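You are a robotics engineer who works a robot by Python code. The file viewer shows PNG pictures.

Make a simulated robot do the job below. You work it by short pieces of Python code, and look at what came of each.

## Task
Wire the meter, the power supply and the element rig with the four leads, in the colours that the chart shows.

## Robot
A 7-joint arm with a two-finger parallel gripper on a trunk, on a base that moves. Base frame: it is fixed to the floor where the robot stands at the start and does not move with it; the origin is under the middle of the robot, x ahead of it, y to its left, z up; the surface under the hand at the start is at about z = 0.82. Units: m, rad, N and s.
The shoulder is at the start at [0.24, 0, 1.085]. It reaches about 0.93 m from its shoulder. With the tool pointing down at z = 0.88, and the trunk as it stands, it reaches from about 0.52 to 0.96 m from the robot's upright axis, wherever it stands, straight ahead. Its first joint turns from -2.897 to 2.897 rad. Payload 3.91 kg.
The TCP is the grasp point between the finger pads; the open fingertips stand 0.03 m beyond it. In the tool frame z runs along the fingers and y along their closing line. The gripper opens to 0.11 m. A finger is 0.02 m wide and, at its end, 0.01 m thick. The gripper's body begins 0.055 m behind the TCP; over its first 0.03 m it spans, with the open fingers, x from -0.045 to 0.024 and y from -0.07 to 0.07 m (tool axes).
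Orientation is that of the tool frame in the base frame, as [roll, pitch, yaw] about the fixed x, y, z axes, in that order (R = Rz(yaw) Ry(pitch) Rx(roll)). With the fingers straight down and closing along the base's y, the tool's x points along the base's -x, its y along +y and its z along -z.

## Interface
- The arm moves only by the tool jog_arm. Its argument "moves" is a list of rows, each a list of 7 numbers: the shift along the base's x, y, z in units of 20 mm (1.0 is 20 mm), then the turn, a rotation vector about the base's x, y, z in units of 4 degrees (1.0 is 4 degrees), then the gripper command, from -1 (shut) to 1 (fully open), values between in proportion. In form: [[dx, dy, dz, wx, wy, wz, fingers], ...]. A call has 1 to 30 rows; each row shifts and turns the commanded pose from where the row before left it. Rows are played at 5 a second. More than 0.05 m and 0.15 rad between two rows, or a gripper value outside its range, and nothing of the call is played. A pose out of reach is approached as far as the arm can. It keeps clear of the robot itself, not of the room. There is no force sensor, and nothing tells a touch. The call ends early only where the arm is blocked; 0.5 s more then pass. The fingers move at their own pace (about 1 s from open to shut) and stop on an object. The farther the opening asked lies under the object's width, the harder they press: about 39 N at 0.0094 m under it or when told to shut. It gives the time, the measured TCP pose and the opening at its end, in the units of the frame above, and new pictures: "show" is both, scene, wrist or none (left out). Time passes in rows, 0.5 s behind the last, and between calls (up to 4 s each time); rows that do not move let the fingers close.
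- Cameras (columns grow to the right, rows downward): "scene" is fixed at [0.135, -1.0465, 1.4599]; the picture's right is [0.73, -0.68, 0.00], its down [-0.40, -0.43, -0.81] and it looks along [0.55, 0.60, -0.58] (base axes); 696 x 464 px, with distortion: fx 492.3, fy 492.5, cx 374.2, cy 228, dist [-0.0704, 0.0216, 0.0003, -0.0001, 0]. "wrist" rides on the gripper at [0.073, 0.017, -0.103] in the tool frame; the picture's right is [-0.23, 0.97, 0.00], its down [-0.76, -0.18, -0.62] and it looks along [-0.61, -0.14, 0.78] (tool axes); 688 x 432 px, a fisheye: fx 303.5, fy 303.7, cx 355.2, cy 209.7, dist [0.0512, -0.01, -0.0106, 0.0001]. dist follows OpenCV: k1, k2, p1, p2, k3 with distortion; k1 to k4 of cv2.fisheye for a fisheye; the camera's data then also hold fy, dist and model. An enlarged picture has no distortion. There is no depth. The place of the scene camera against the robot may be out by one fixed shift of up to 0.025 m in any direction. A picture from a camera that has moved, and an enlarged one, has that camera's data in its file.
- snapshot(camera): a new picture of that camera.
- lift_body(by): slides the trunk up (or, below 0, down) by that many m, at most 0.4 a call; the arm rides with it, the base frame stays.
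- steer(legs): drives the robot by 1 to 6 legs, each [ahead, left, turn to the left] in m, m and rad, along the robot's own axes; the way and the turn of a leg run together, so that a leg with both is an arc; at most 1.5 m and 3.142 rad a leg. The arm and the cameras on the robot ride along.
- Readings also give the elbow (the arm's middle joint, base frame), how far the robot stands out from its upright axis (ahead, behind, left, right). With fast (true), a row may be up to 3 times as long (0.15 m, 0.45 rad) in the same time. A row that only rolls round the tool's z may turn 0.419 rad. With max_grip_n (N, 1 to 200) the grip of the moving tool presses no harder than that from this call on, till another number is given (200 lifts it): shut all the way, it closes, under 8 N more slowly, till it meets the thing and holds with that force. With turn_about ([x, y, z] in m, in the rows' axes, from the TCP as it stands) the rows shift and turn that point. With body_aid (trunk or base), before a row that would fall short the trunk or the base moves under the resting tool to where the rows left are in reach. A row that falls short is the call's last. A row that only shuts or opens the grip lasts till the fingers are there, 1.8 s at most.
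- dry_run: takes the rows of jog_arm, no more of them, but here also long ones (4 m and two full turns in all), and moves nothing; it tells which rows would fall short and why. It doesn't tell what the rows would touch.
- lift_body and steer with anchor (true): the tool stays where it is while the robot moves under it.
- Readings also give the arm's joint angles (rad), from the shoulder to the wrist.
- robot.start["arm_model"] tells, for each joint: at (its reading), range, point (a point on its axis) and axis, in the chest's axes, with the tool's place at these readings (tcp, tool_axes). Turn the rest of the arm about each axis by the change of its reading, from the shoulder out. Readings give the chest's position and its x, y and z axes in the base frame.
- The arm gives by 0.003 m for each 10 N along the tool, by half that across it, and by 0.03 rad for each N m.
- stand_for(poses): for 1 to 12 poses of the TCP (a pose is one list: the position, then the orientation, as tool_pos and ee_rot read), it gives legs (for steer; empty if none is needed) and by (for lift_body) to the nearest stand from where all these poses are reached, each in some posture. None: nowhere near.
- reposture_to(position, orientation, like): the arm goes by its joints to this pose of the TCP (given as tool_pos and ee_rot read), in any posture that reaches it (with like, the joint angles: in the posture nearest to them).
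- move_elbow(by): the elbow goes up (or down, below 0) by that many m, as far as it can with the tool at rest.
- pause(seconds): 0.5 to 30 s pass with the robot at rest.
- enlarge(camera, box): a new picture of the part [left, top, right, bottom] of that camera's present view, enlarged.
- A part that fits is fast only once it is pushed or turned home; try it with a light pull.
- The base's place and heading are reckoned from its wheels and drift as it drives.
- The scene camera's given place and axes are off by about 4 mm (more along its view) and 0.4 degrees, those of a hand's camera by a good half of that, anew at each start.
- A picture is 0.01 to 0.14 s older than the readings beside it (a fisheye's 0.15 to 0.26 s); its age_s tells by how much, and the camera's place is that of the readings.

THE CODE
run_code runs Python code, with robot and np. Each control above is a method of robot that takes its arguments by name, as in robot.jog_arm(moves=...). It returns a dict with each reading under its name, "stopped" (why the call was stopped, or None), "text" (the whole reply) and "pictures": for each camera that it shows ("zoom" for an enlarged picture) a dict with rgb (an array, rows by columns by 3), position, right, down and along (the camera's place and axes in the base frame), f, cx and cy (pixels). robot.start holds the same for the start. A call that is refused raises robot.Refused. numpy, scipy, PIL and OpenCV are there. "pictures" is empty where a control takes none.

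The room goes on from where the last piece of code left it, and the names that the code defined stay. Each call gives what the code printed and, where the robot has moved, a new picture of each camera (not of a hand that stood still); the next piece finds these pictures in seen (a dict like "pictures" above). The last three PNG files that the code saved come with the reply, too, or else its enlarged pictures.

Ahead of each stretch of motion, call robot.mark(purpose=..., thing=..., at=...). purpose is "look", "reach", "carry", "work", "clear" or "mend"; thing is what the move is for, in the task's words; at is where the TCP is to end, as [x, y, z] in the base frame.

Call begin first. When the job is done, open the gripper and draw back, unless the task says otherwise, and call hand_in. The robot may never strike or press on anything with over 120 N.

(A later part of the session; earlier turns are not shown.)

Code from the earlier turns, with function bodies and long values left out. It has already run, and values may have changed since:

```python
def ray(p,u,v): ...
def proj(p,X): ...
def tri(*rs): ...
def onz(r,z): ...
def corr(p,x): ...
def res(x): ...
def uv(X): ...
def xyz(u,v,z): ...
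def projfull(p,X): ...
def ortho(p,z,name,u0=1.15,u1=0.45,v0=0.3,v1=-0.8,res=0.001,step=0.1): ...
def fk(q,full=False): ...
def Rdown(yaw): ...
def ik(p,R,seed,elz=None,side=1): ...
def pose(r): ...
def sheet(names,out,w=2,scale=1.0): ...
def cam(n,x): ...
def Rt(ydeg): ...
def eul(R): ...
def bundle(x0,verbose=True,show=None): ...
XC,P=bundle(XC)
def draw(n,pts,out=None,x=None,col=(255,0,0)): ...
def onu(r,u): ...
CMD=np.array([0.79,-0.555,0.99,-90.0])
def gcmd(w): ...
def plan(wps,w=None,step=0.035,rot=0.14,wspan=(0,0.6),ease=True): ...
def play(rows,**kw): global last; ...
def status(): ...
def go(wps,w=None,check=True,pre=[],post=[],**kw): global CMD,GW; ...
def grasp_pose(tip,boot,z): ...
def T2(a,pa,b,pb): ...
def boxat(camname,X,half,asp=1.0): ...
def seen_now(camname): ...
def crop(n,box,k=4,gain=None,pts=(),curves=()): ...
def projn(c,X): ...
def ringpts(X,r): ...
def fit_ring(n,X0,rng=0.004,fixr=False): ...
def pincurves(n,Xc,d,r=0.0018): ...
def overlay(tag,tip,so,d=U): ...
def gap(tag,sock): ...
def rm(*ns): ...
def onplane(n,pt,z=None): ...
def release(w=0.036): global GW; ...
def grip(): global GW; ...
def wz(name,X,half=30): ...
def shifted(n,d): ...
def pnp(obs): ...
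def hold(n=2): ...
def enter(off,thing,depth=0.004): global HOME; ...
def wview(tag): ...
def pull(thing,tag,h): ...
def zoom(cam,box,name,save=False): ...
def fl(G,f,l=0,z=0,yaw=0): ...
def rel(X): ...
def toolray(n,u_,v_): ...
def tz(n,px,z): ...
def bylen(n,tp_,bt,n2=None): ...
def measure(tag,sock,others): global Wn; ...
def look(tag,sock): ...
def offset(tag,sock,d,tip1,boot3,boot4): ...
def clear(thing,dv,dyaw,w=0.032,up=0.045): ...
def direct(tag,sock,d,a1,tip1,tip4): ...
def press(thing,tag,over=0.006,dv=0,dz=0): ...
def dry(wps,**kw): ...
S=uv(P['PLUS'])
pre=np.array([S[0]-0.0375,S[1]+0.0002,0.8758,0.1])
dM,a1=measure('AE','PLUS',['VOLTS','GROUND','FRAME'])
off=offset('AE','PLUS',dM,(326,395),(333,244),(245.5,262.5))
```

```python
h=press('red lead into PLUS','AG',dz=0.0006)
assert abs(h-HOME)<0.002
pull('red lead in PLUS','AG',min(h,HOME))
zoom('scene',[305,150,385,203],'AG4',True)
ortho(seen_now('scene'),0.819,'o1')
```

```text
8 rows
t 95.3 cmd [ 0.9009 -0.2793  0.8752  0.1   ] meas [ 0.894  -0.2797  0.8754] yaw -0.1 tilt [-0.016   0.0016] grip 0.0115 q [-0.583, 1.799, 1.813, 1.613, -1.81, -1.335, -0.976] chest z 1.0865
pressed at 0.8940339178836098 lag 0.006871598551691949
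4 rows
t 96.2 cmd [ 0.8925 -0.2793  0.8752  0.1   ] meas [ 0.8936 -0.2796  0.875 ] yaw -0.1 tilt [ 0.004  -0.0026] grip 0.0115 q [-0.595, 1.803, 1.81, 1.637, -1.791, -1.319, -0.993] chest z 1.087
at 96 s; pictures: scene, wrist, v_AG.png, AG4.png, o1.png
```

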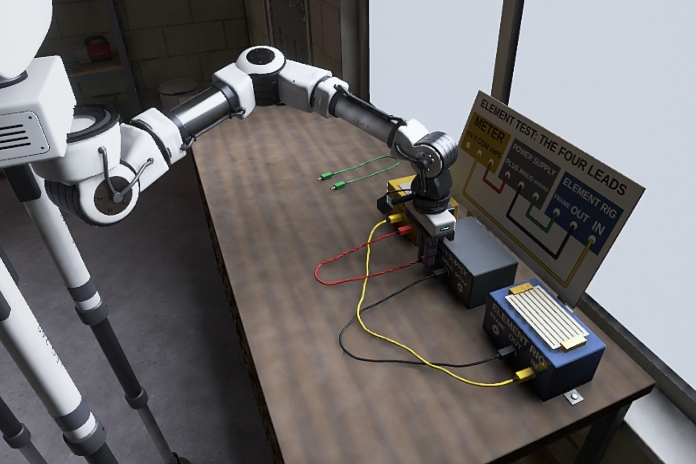

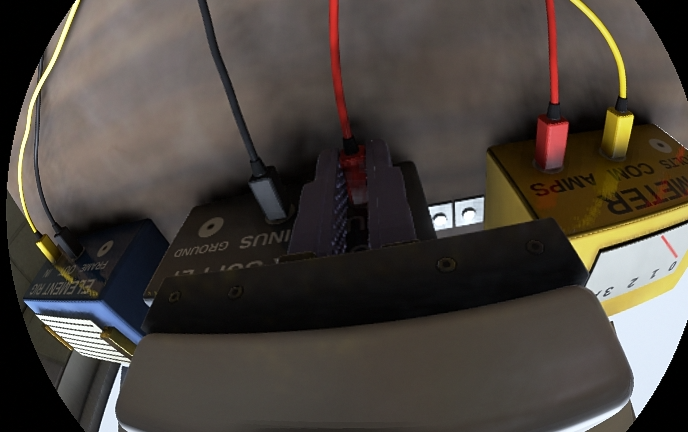

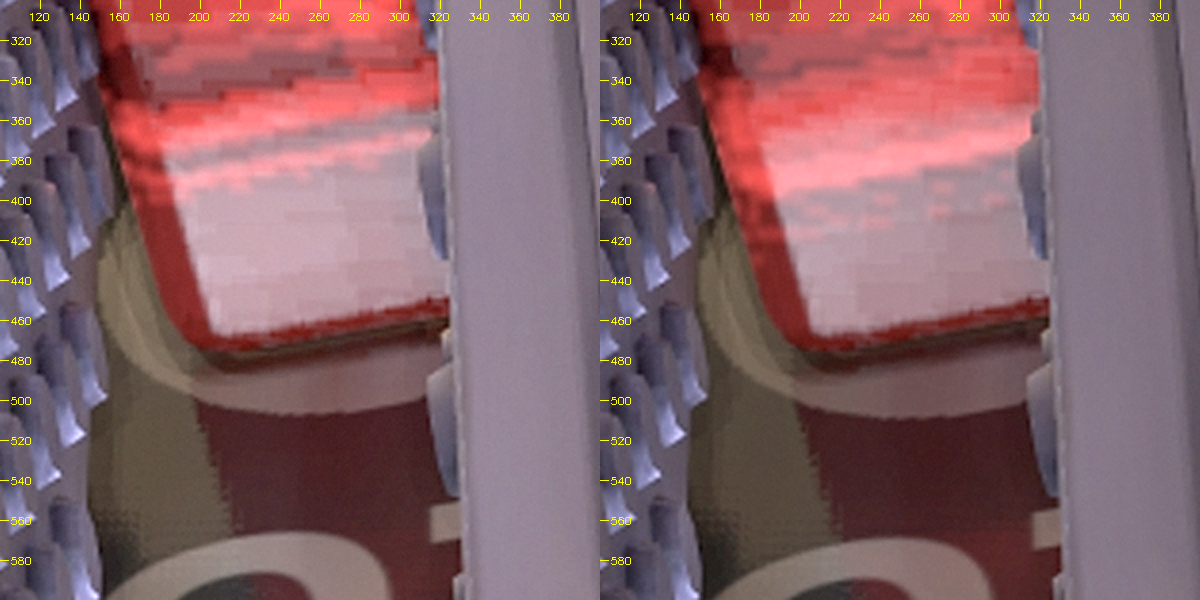

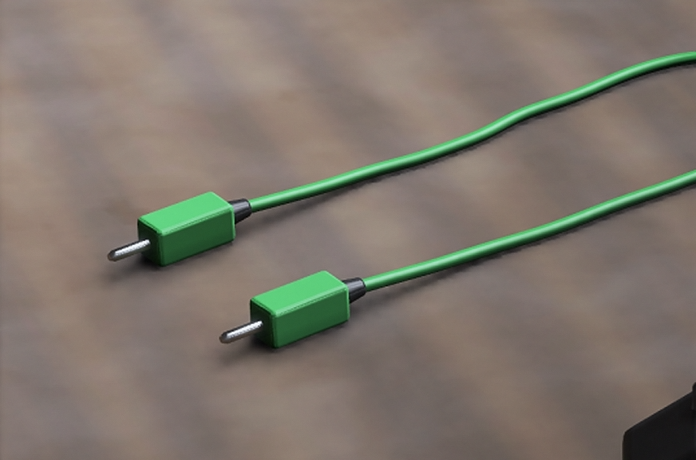

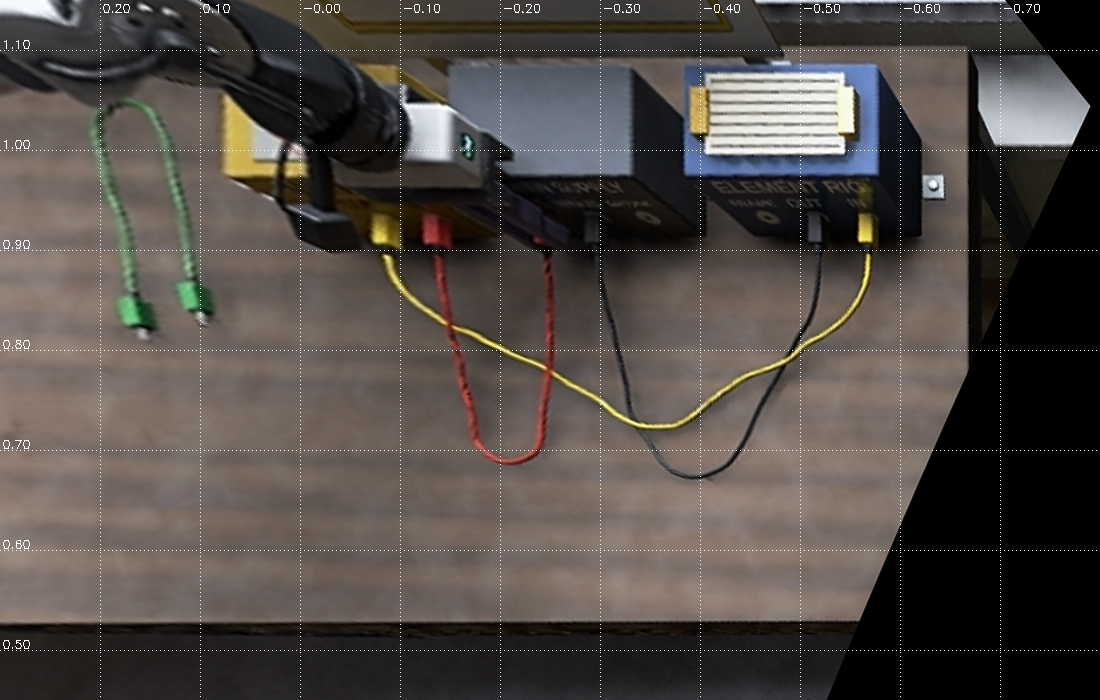

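```python
t_,b_=onplane('AG4',(220,340)),onplane('AG4',(365,285)); print(uv(t_),uv(b_),np.linalg.norm(t_-b_))
G=grasp_pose(t_,b_,0.8495); print(G)
clear('red lead in PLUS',0.006,-4)
robot.mark(purpose='reach',thing='green lead',at=list(xyz(*G[:3])))
go([[0.84,-0.08,0.94,-85],G+[0.0,-0.006,0.04,14],G],step=0.035,rot=0.148,post=hold(2))
zoom('wrist',[300,110,420,230],'AH1',True)
zoom('scene',boxat('scene',xyz(G[0],G[1],0.83),27,1.5),'AH2',True)
```

```text
[0.8216 0.0864 0.8236] [0.8712 0.099  0.8236] 0.051199928210412644
[   0.8506    0.0938    0.8495 -165.8084]
3 rows
t 97.9 cmd [ 0.8805 -0.2733  0.9202 -3.9   ] meas [ 0.8787 -0.2725  0.9192] yaw -3.9 tilt [0.001  0.0005] grip 0.0317 q [-0.646, 1.871, 1.742, 1.691, -1.854, -1.372, -0.929] chest z 1.0855
24 rows
t 102.7 cmd [   0.8506    0.0938    0.8495 -165.8084] meas [0.8505 0.0952 0.8497] yaw -166.1 tilt [-0.0011  0.0003] grip 0.0317 q [-1.283, 1.569, 1.665, 1.567, -1.571, -1.478, 2.611] chest z 1.0926
at 103 s; pictures: scene, wrist, AH1.png, AH2.png
```

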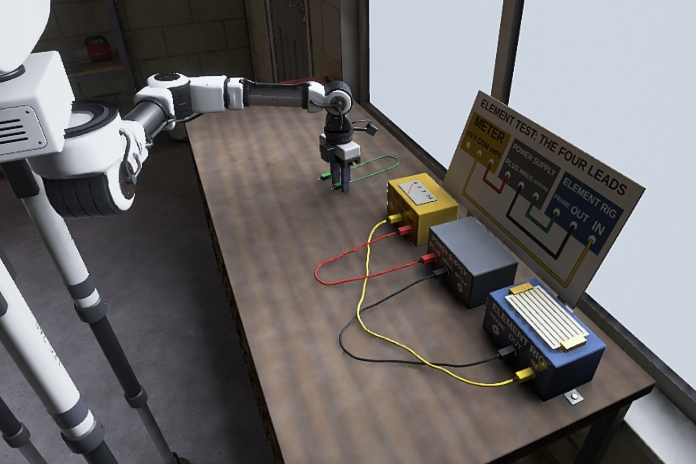

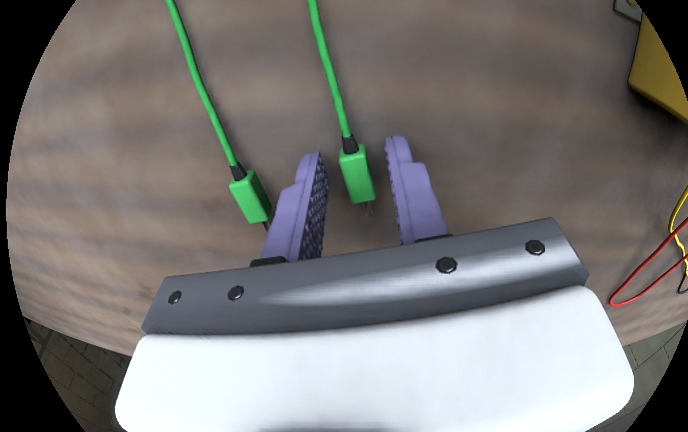

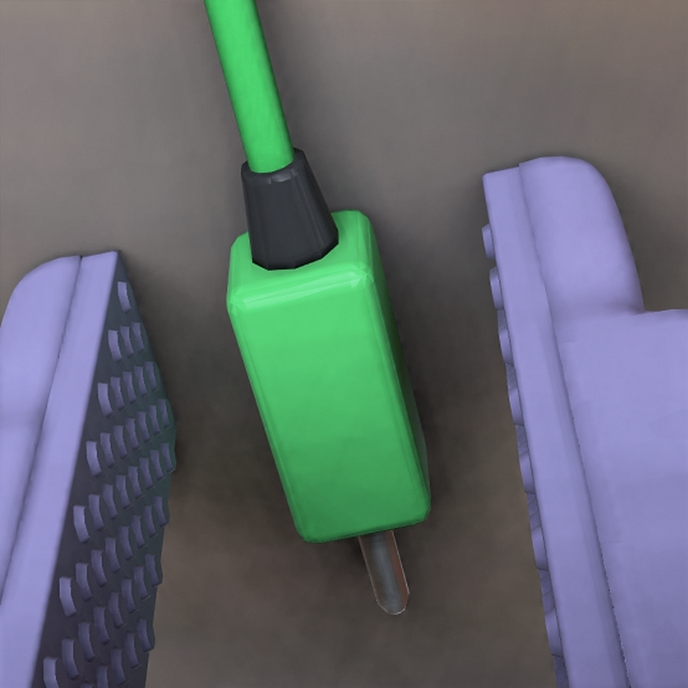

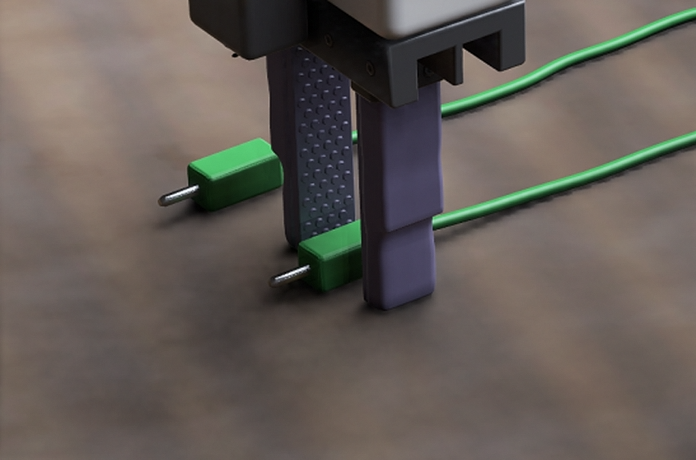

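```python
grip()
S=uv(P['FRAME']); pre=np.array([S[0]-0.0385,S[1]+0.0005,0.8745,0.1])
robot.mark(purpose='carry',thing='green lead to FRAME',at=list(xyz(*pre[:3])))
go([CMD+[-0.006,-0.004,0.028,3],[0.775,0.02,0.935,-138],[0.725,-0.13,0.955,-105],[0.73,-0.32,0.96,-72],[0.79,-0.465,0.94,-28],[0.858,pre[1],0.884,-1],pre],step=0.04,rot=0.148,post=hold(2))
dM,a1=measure('AI','FRAME',['GROUND'])
```

```text
grip 0.0119
26 rows
t 108.8 cmd [ 0.8747 -0.4892  0.8745  0.1   ] meas [ 0.8744 -0.4905  0.8738] yaw -0.3 tilt [0.001  0.0026] grip 0.0119 q [-0.101, 1.756, 1.819, 1.353, -1.808, -1.375, -1.204] chest z 1.0827
FRAME [362.1181 488.5473] 54 [-0.      0.0002 -0.0008]
GROUND [297.1107 357.5663] 120 [ 0.     -0.001  -0.0008]
cam shift [-0.0011 -0.0001  0.002   0.     -0.0001  0.0002] cost 0.2
at 109 s; pictures: scene, wrist, v_AIw.png, v_AIs.png
```

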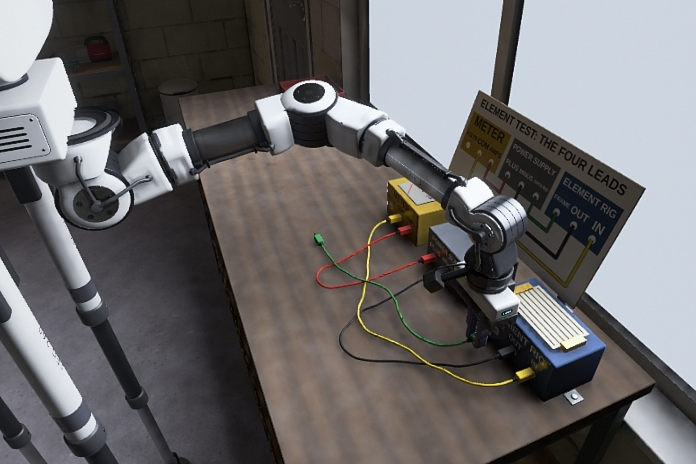

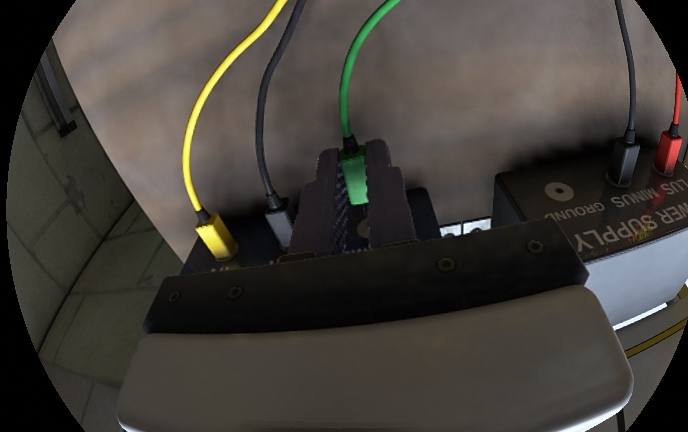

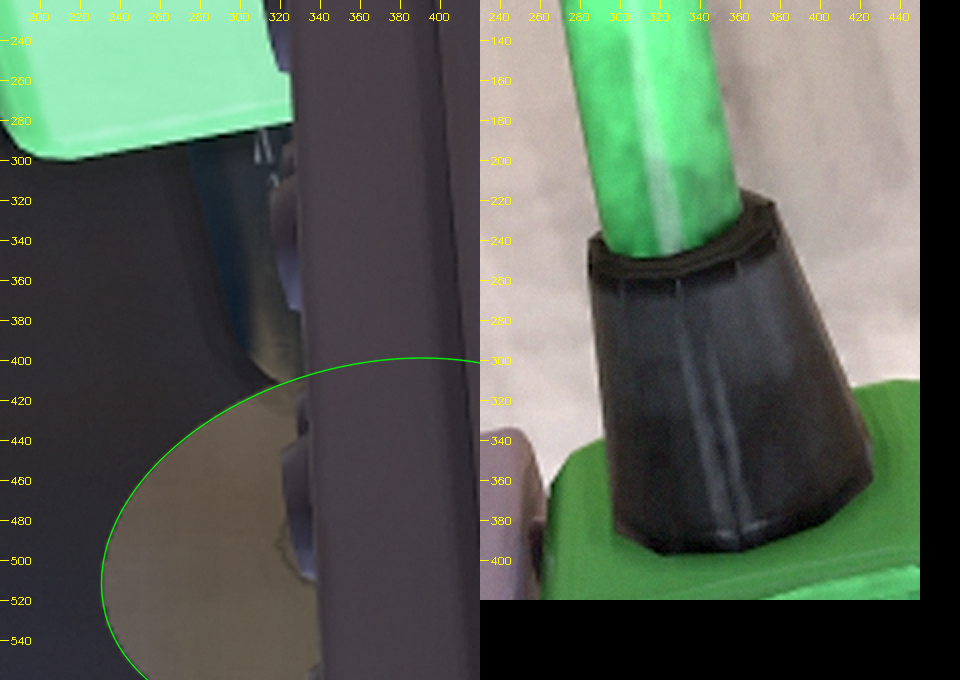

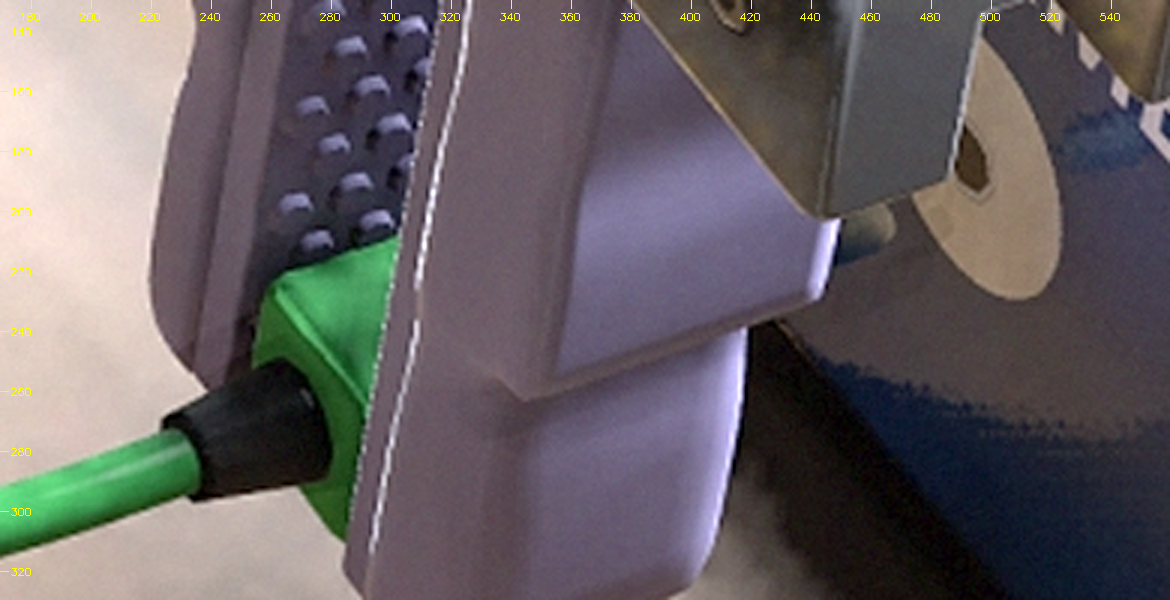

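```python
off=offset('AI','FRAME',dM,(326,392),(331,238),(230,282)); print(off)
direct('AI','FRAME',dM,a1,(326,392),(460,206));
```

```text
boot [ 0.8569 -0.4897  0.8466] miss 0.16
level: len 0.049072729000308644 [0.0073 0.0009 0.0019]
by length [0.0079 0.0008 0.0011]
z 0.0252 tip [-0.0316  0.0007  0.0252] boot [0.0168 0.0014 0.0252] yaw -0.8
wrist only [ 0.0089  0.0006 -0.0001]
[0.0076 0.0008 0.0015]
direct [0.0075 0.0009 0.002 ] miss 0.15 0.44 74
at 109 s; pictures: none, as the robot has not moved
```

```python
enter([0.0075,0.0009,0.0018],'green lead into FRAME'); print('home',HOME)
wview('AJ1')
```

```text
7 rows
t 110.3 cmd [ 0.8844 -0.4883  0.8763  0.1   ] meas [ 0.8832 -0.4883  0.8752] yaw -0.3 tilt [-0.003   0.0036] grip 0.0119 q [-0.094, 1.749, 1.813, 1.311, -1.81, -1.388, -1.171] chest z 1.0827
home 0.8961850577323766
at 110 s; pictures: scene, wrist, v_AJ1.png
```

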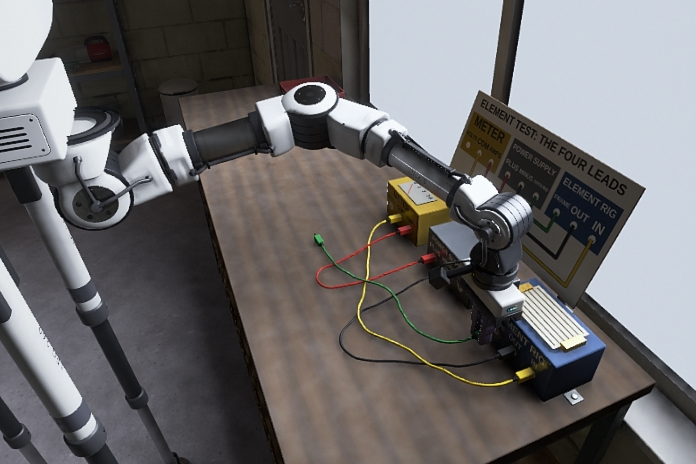

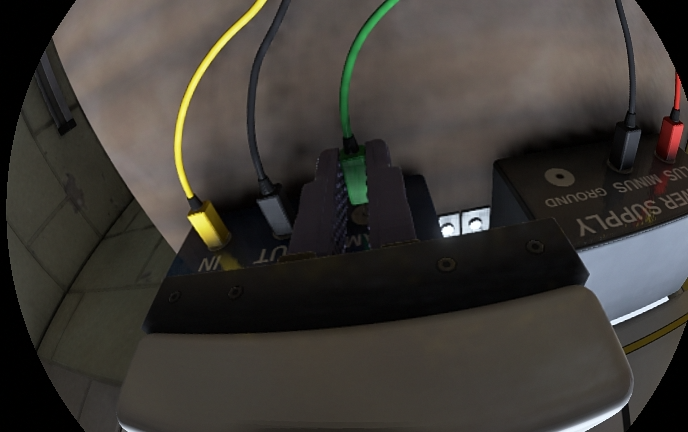

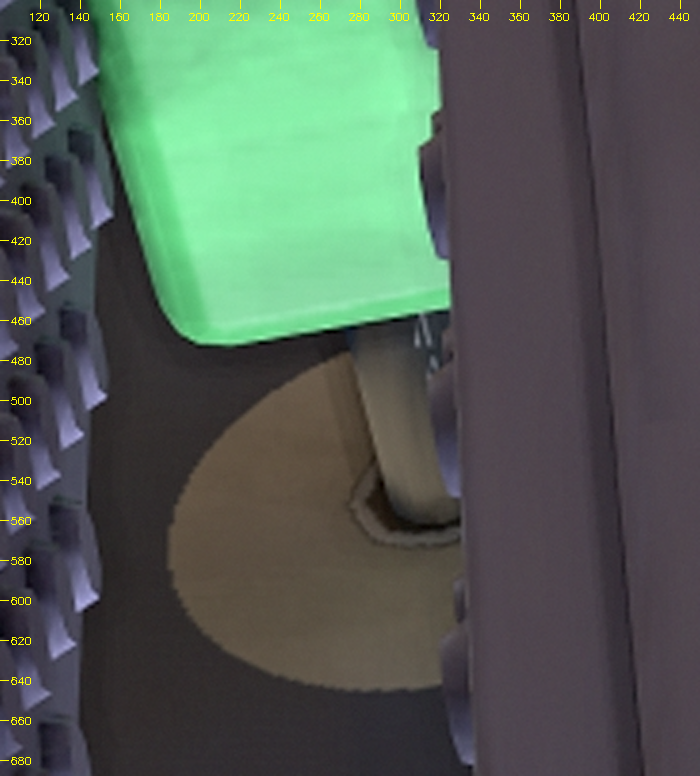

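```python
h=press('green lead into FRAME','AK')
assert abs(h-HOME)<0.002
pull('green lead in FRAME','AK',min(h,HOME))
zoom('scene',[290,220,355,263],'AK4',True)
ortho(seen_now('scene'),0.819,'o1')
```

```text
8 rows
t 112.0 cmd [ 0.9022 -0.4883  0.8763  0.1   ] meas [ 0.8946 -0.4891  0.8745] yaw -0.5 tilt [-0.015   0.0027] grip 0.0119 q [-0.073, 1.731, 1.808, 1.241, -1.817, -1.412, -1.122] chest z 1.0834
pressed at 0.894588816785197 lag 0.007596240947179589
4 rows
t 112.9 cmd [ 0.8931 -0.4883  0.8763  0.1   ] meas [ 0.8941 -0.489   0.8741] yaw -0.5 tilt [ 0.001  -0.0046] grip 0.0119 q [-0.086, 1.735, 1.805, 1.272, -1.799, -1.396, -1.145] chest z 1.084
at 113 s; pictures: scene, wrist, v_AK.png, AK4.png, o1.png
```

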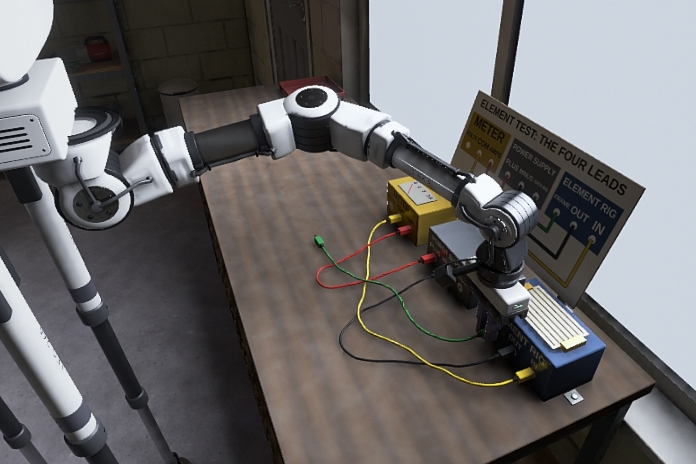

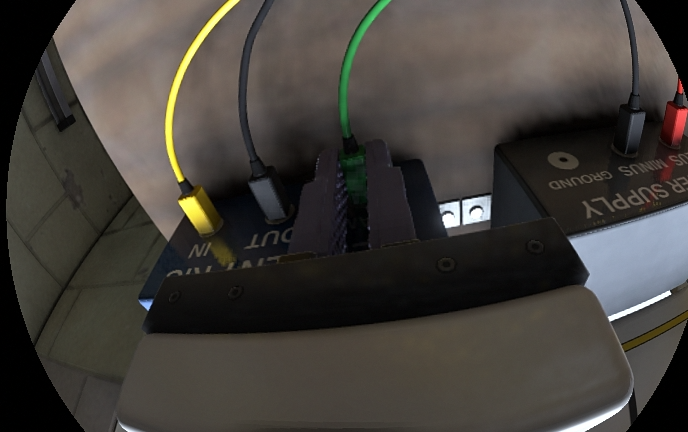

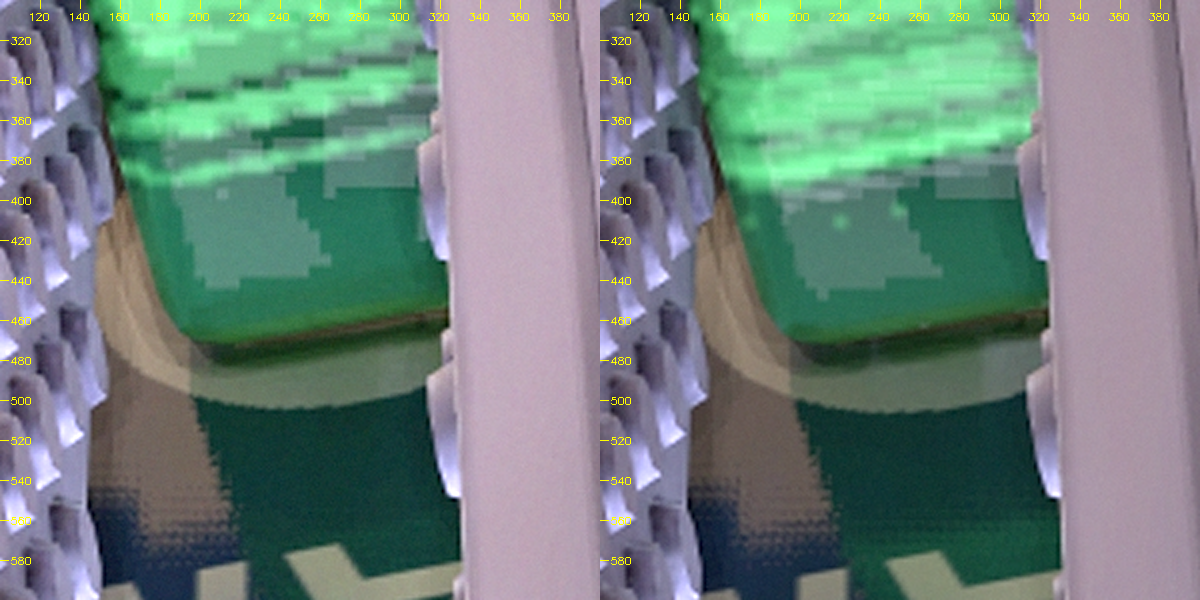

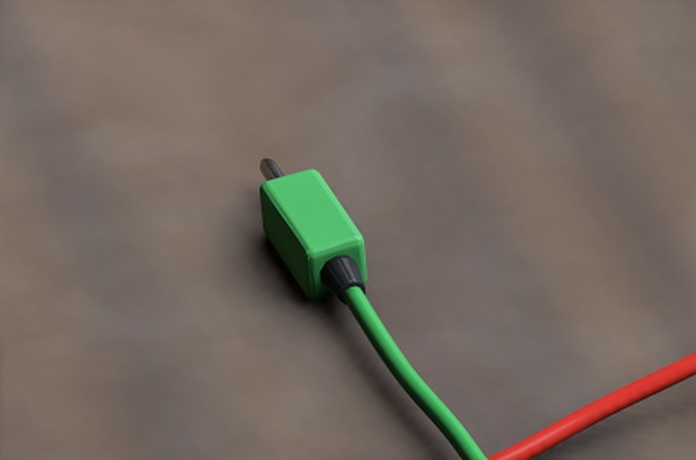

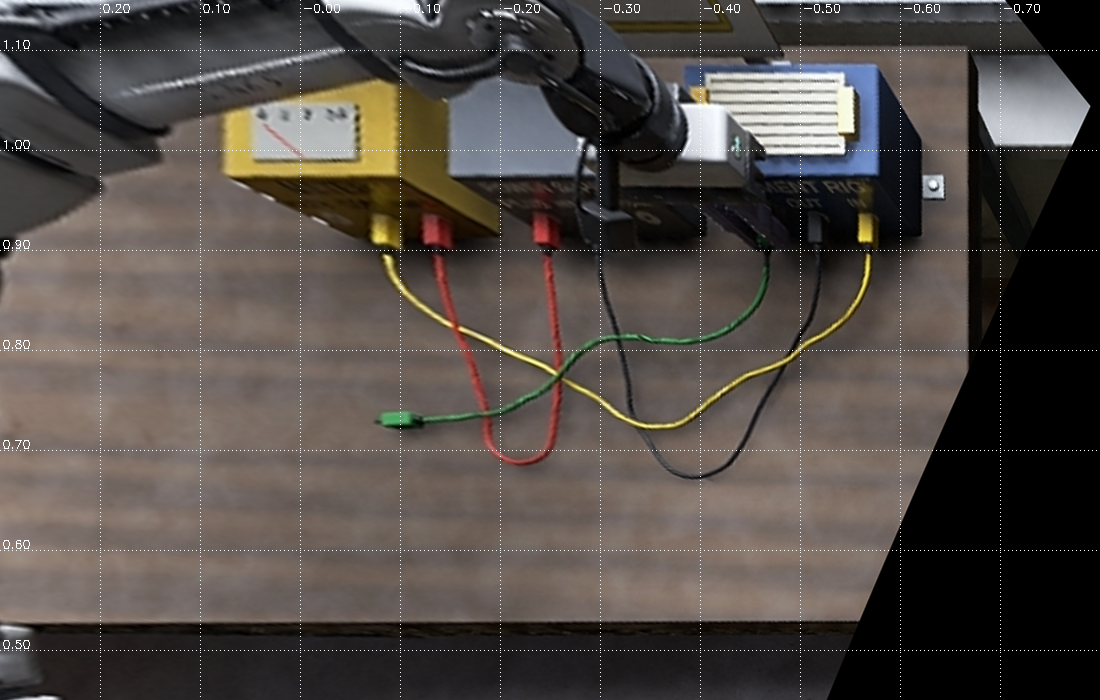

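```python
t_,b_=onplane('AK4',(266,161)),onplane('AK4',(352,291)); print(uv(t_),uv(b_),np.linalg.norm(t_-b_))
G=grasp_pose(t_,b_,0.8497); G=fl(G,0.0008); print(G)
print(dry([CMD+[-0.012,0.006,0.045,3],[0.785,-0.28,0.94,50],G+[0.003,-0.008,0.04,-6],G]))
clear('green lead in FRAME',0.006,3)
robot.mark(purpose='reach',thing='green lead',at=list(xyz(*G[:3])))
go([[0.785,-0.28,0.94,50],G+[0.003,-0.008,0.04,-6],G],step=0.04,rot=0.148,post=hold(2))
zoom('wrist',[300,110,420,230],'AL1',True)
zoom('scene',boxat('scene',xyz(G[0],G[1],0.83),27,1.5),'AL2',True)
```

```text
[ 0.7271 -0.0827  0.8236] [ 0.7295 -0.1308  0.8236] 0.04816780607919406
[ 0.7286 -0.1119  0.8497 92.7635]
every row is in reach
3 rows
t 114.5 cmd [ 0.8811 -0.4823  0.9213  3.1   ] meas [ 0.8791 -0.4816  0.921 ] yaw 2.8 tilt [-0.0009 -0.0016] grip 0.0315 q [-0.129, 1.827, 1.778, 1.349, -1.869, -1.429, -1.229] chest z 1.0812
16 rows
t 117.8 cmd [ 0.7286 -0.1119  0.8497 92.7635] meas [ 0.7285 -0.1118  0.8501] yaw 92.6 tilt [-0.0007  0.002 ] grip 0.0316 q [-1.26, 1.77, 1.763, 2.248, -1.609, -1.297, -2.585] chest z 1.0855
at 118 s; pictures: scene, wrist, AL1.png, AL2.png
```

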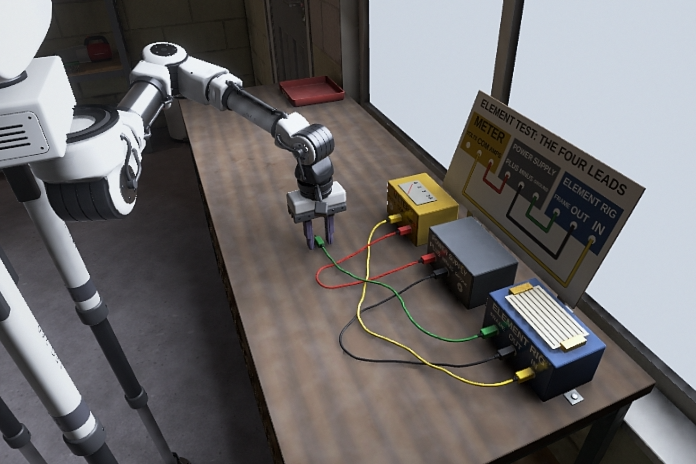

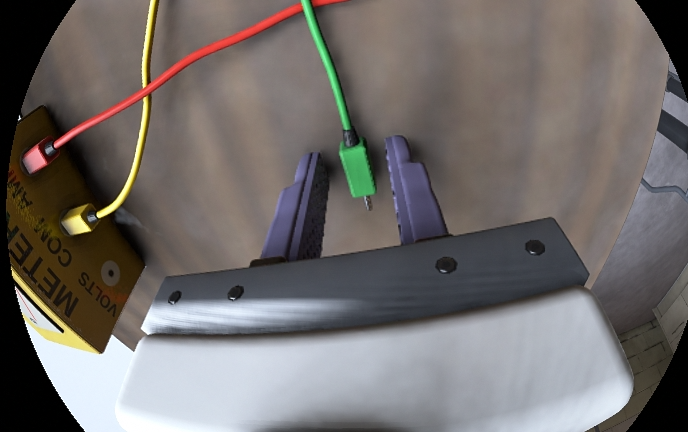

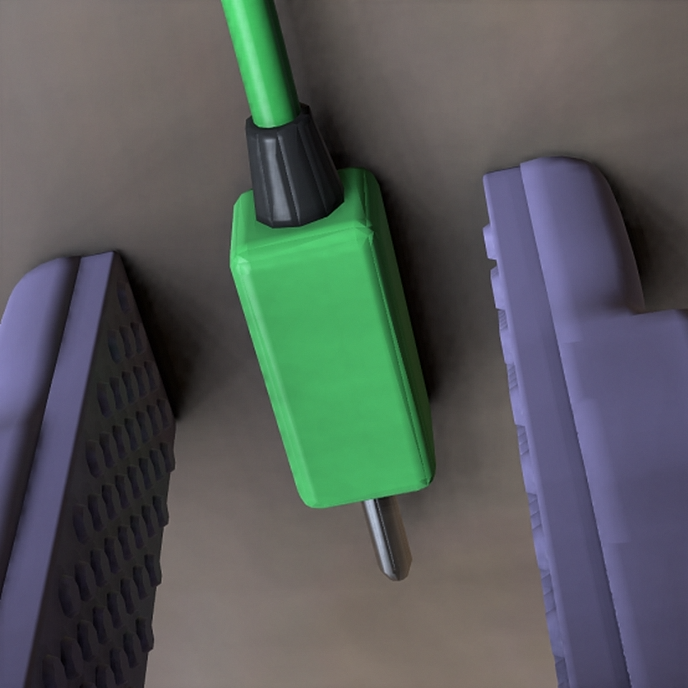

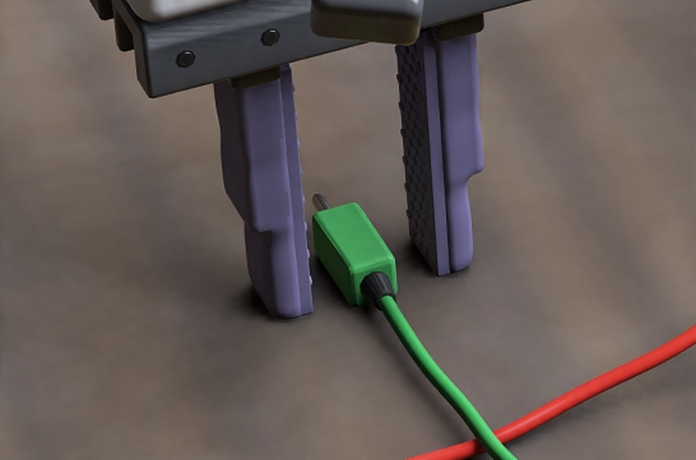

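```python
grip()
S=uv(P['GROUND']); pre=np.array([S[0]-0.0365,S[1]+0.0004,0.8762,0.1])
robot.mark(purpose='carry',thing='green lead to GROUND',at=list(xyz(*pre[:3])))
go([CMD+[0.003,-0.008,0.025,-5],[0.76,-0.19,0.925,58],[0.80,-0.31,0.935,20],[0.845,-0.372,0.90,2],[0.866,pre[1],0.879,0.1],pre],step=0.03,rot=0.14,post=hold(2))
dM,a1=measure('AM','GROUND',['VOLTS'])
```

```text
grip 0.0117
18 rows
t 122.3 cmd [ 0.8763 -0.3753  0.8762  0.1   ] meas [ 0.877  -0.3759  0.8746] yaw 0.2 tilt [ 0.     -0.0026] grip 0.0117 q [-0.415, 1.672, 1.684, 1.587, -1.672, -1.454, -1.168] chest z 1.085
GROUND [341.8386 460.1459] 62 [0.     0.0014 0.0022]
Traceback (most recent call last):
  File "code72", line 6, in <module>
    dM,a1=measure('AM','GROUND',['VOLTS'])
          ~~~~~~~^^^^^^^^^^^^^^^^^^^^^^^^^
  File "code43", line 11, in measure
    wz(tag+k,P[k],half=24)
    ~~^^^^^^^^^^^^^^^^^^^^
  File "code31", line 4, in wz
    a=projfull(Wn,np.array(X)); zoom('wrist',[a[0]-half,a[1]-half,a[0]+half,a[1]+half],name); rm(name)
                                ~~~~^^^^^^^^^^^^^^^^^^^^^^^^^^^^^^^^^^^^^^^^^^^^^^^^^^^^^^^^
  File "code36", line 16, in zoom
    r=robot.enlarge(camera=cam,box=[int(b) for b in box]); p=r['pictures']['zoom']; p['cam']=cam; p['tool']=pose(last); Z[name]=p
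Refused: 689 is not a number from 0 to 688
at 122 s; pictures: scene, wrist, 319_zoom.png
```

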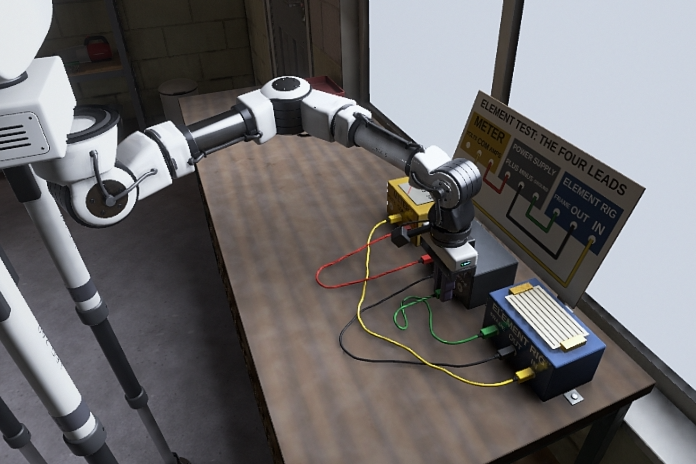

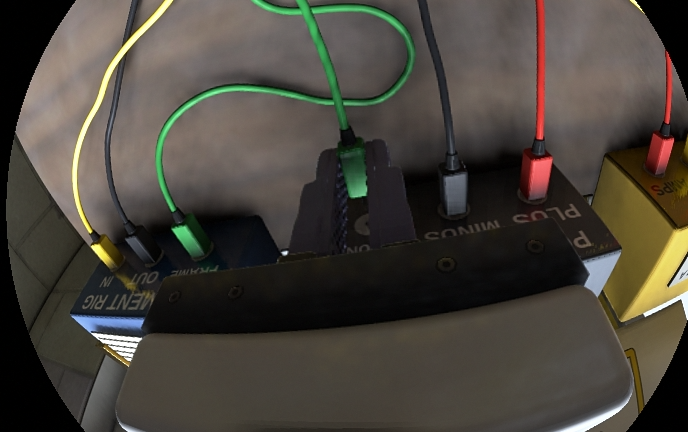

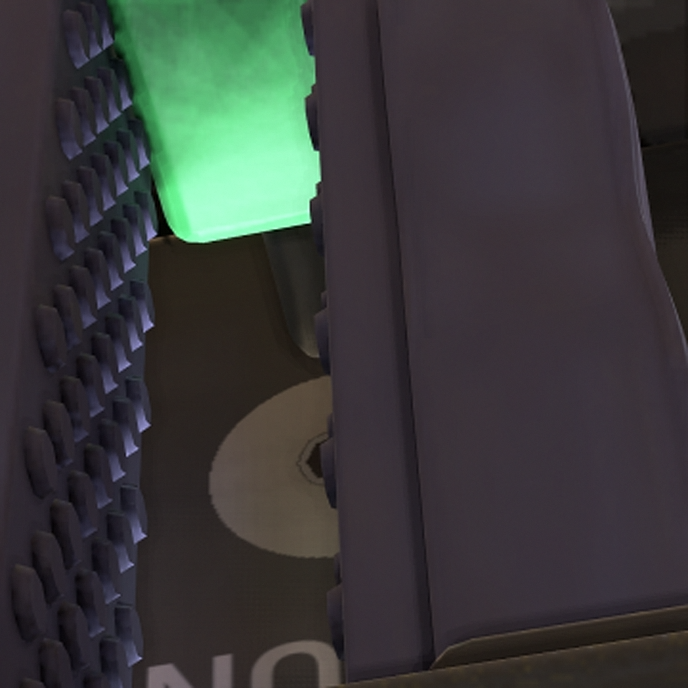

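```python
dM,a1=measure('AM','GROUND',[])
```

```text
GROUND [341.8523 460.1659] 62 [0.     0.0014 0.0022]
cam shift [-0.0011 -0.0012 -0.0008 -0.0001  0.0002 -0.0001] cost 0.1
at 122 s; pictures: v_AMw.png, v_AMs.png
```

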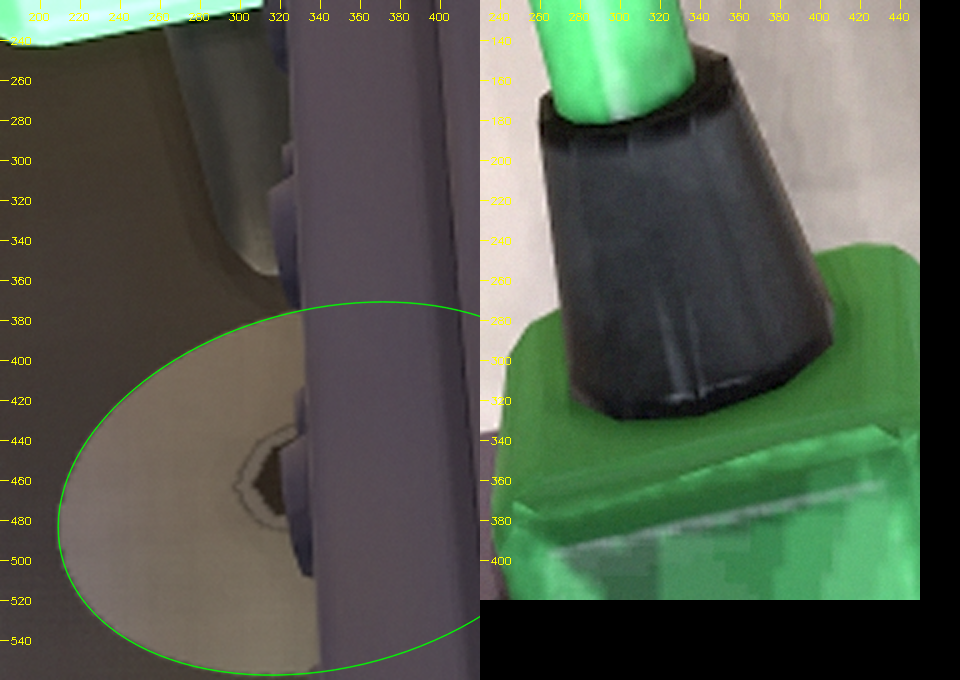

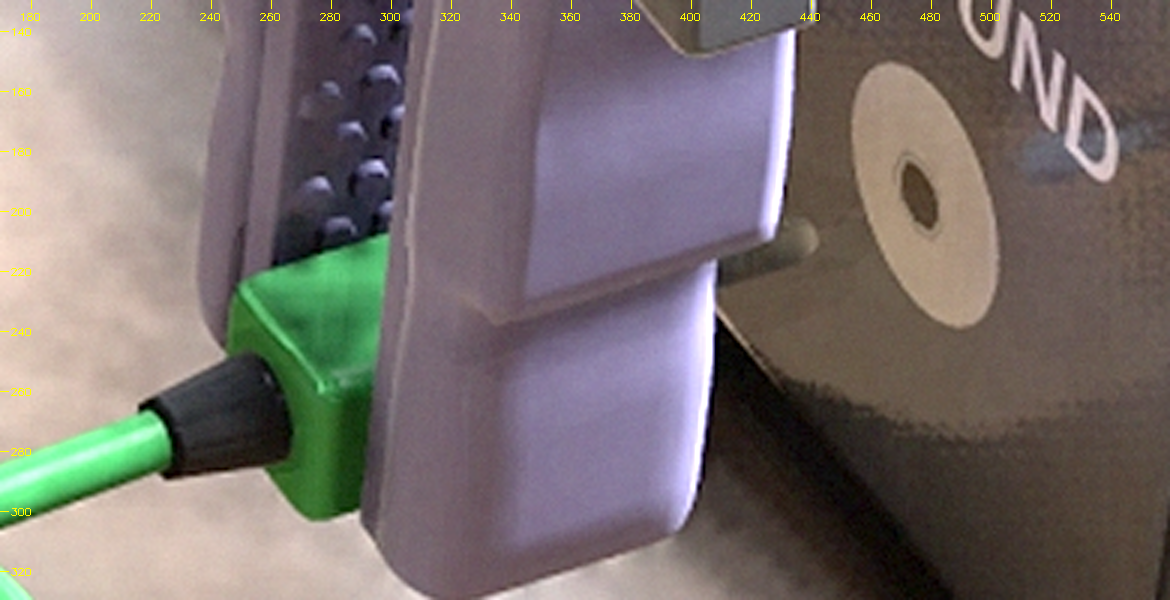

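```python
off=offset('AM','GROUND',dM,(314,336),(308,167),(221.5,276.5)); print(off)
direct('AM','GROUND',dM,a1,(314,336),(435,210.5));
```

```text
boot [ 0.8545 -0.3754  0.848 ] miss 0.31
level: len 0.04807470373445965 [ 0.0103 -0.0002  0.0006]
by length [ 0.01   -0.0002  0.001 ]
z 0.0265 tip [-0.0279  0.0007  0.0265] boot [0.0205 0.001  0.0265] yaw -0.3
wrist only [ 0.0099 -0.0002  0.0011]
[ 0.0101 -0.0002  0.0008]
direct [ 0.0098 -0.0002  0.001 ] miss 0.12 0.37 120
at 122 s; pictures: none, as the robot has not moved
```

```python
enter([0.0099,-0.0002,0.001],'green lead into GROUND'); print('home',HOME)
wview('AN1')
```

```text
8 rows
t 124.0 cmd [ 0.8884 -0.3755  0.8772  0.1   ] meas [ 0.8879 -0.3748  0.8746] yaw 0.0 tilt [ 0.     -0.0036] grip 0.0117 q [-0.401, 1.665, 1.681, 1.541, -1.672, -1.461, -1.136] chest z 1.085
home 0.9002301108674984
at 124 s; pictures: scene, wrist, v_AN1.png
```

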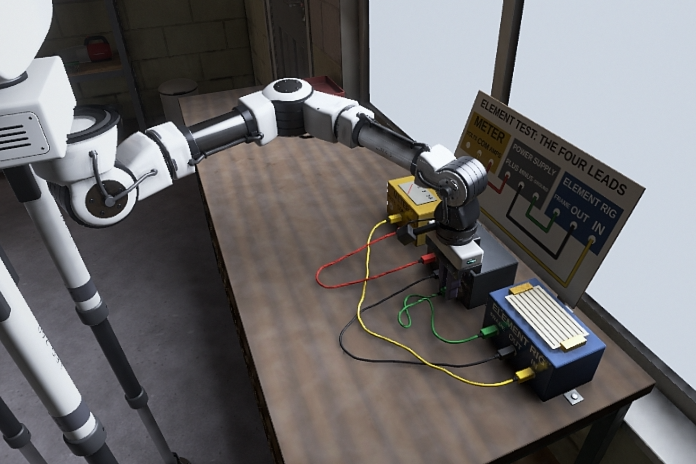

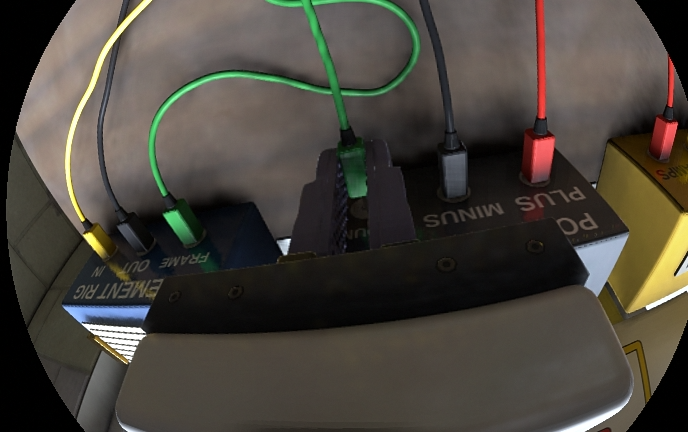

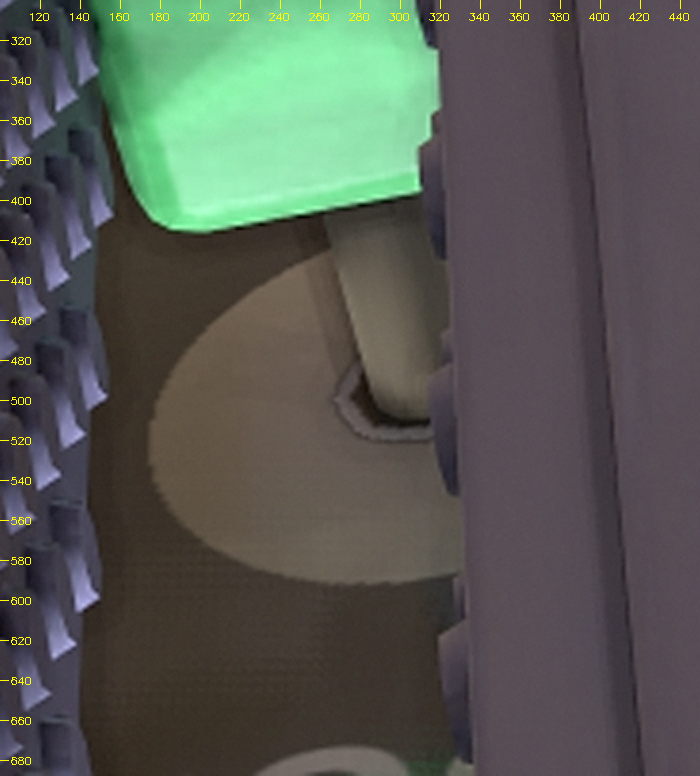

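```python
h=press('green lead into GROUND','AO')
assert abs(h-HOME)<0.002
pull('green lead in GROUND','AO',min(h,HOME))
```

```text
8 rows
t 125.7 cmd [ 0.9062 -0.3755  0.8772  0.1   ] meas [ 0.8998 -0.3753  0.8752] yaw -0.3 tilt [-0.018   0.0037] grip 0.0117 q [-0.375, 1.655, 1.677, 1.471, -1.679, -1.484, -1.087] chest z 1.085
pressed at 0.8998076235214042 lag 0.006422487346094186
4 rows
t 126.6 cmd [ 0.8983 -0.3755  0.8772  0.1   ] meas [ 0.8994 -0.3753  0.8748] yaw -0.1 tilt [ 0.001  -0.0006] grip 0.0117 q [-0.386, 1.656, 1.676, 1.496, -1.665, -1.473, -1.103] chest z 1.085
at 127 s; pictures: scene, wrist, v_AO.png
```

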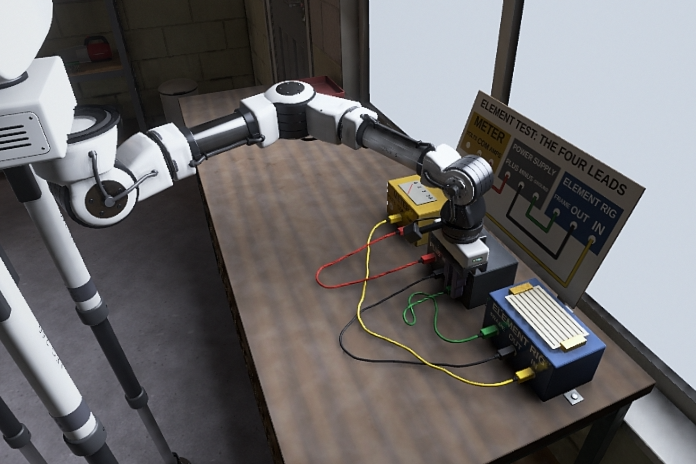

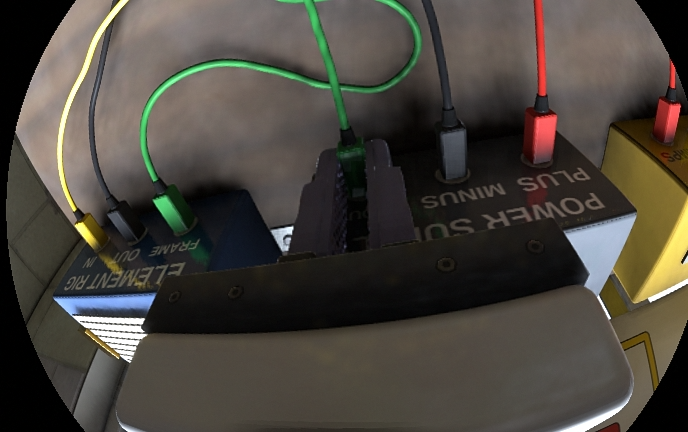

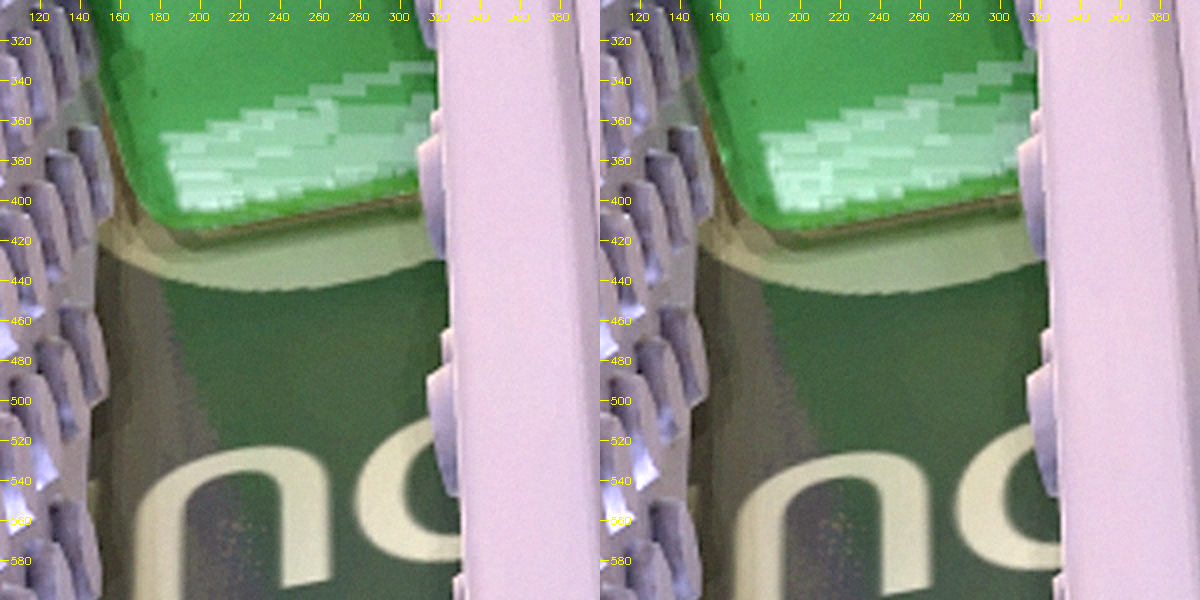

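```python
END=np.array([0.72,-0.27,1.02,0.1])
robot.mark(purpose='clear',thing='green lead in GROUND',at=list(xyz(*END[:3])))
go([CMD+[-0.001,0,0.02,0],CMD+[-0.012,0.003,0.05,0]],pre=release(0.032),ease=False,step=0.025)
go([[0.83,-0.34,0.975,0.1],END],w=0.11,step=0.035,wspan=(0,0.6),post=[[0,0,0,0,0,0,1.0]]*2)
zoom('scene',[365,190,455,250],'AP1');zoom('scene',[400,235,490,295],'AP2');zoom('scene',[465,310,575,395],'AP3');zoom('scene',[450,110,630,290],'AP4')
for n in('AP1','AP2','AP3'): crop(n,[0,0,696,460],1,gain=1.7)
sheet(['AP1_','AP2_','AP3_','AP4'],'final')
```

```text
4 rows
t 128.3 cmd [ 0.8863 -0.3725  0.9272  0.1   ] meas [ 0.8872 -0.3718  0.9284] yaw -0.1 tilt [ 0.003  -0.0006] grip 0.0318 q [-0.415, 1.733, 1.613, 1.541, -1.733, -1.532, -1.122] chest z 1.0824
11 rows
t 130.5 cmd [ 0.72 -0.27  1.02  0.1 ] meas [ 0.7209 -0.2699  1.0201] yaw -0.0 tilt [0.002  0.0036] grip 0.1097 q [-0.887, 1.864, 1.314, 2.169, -1.957, -1.611, -1.332] chest z 1.0843
at 131 s; pictures: scene, wrist, final.png
```

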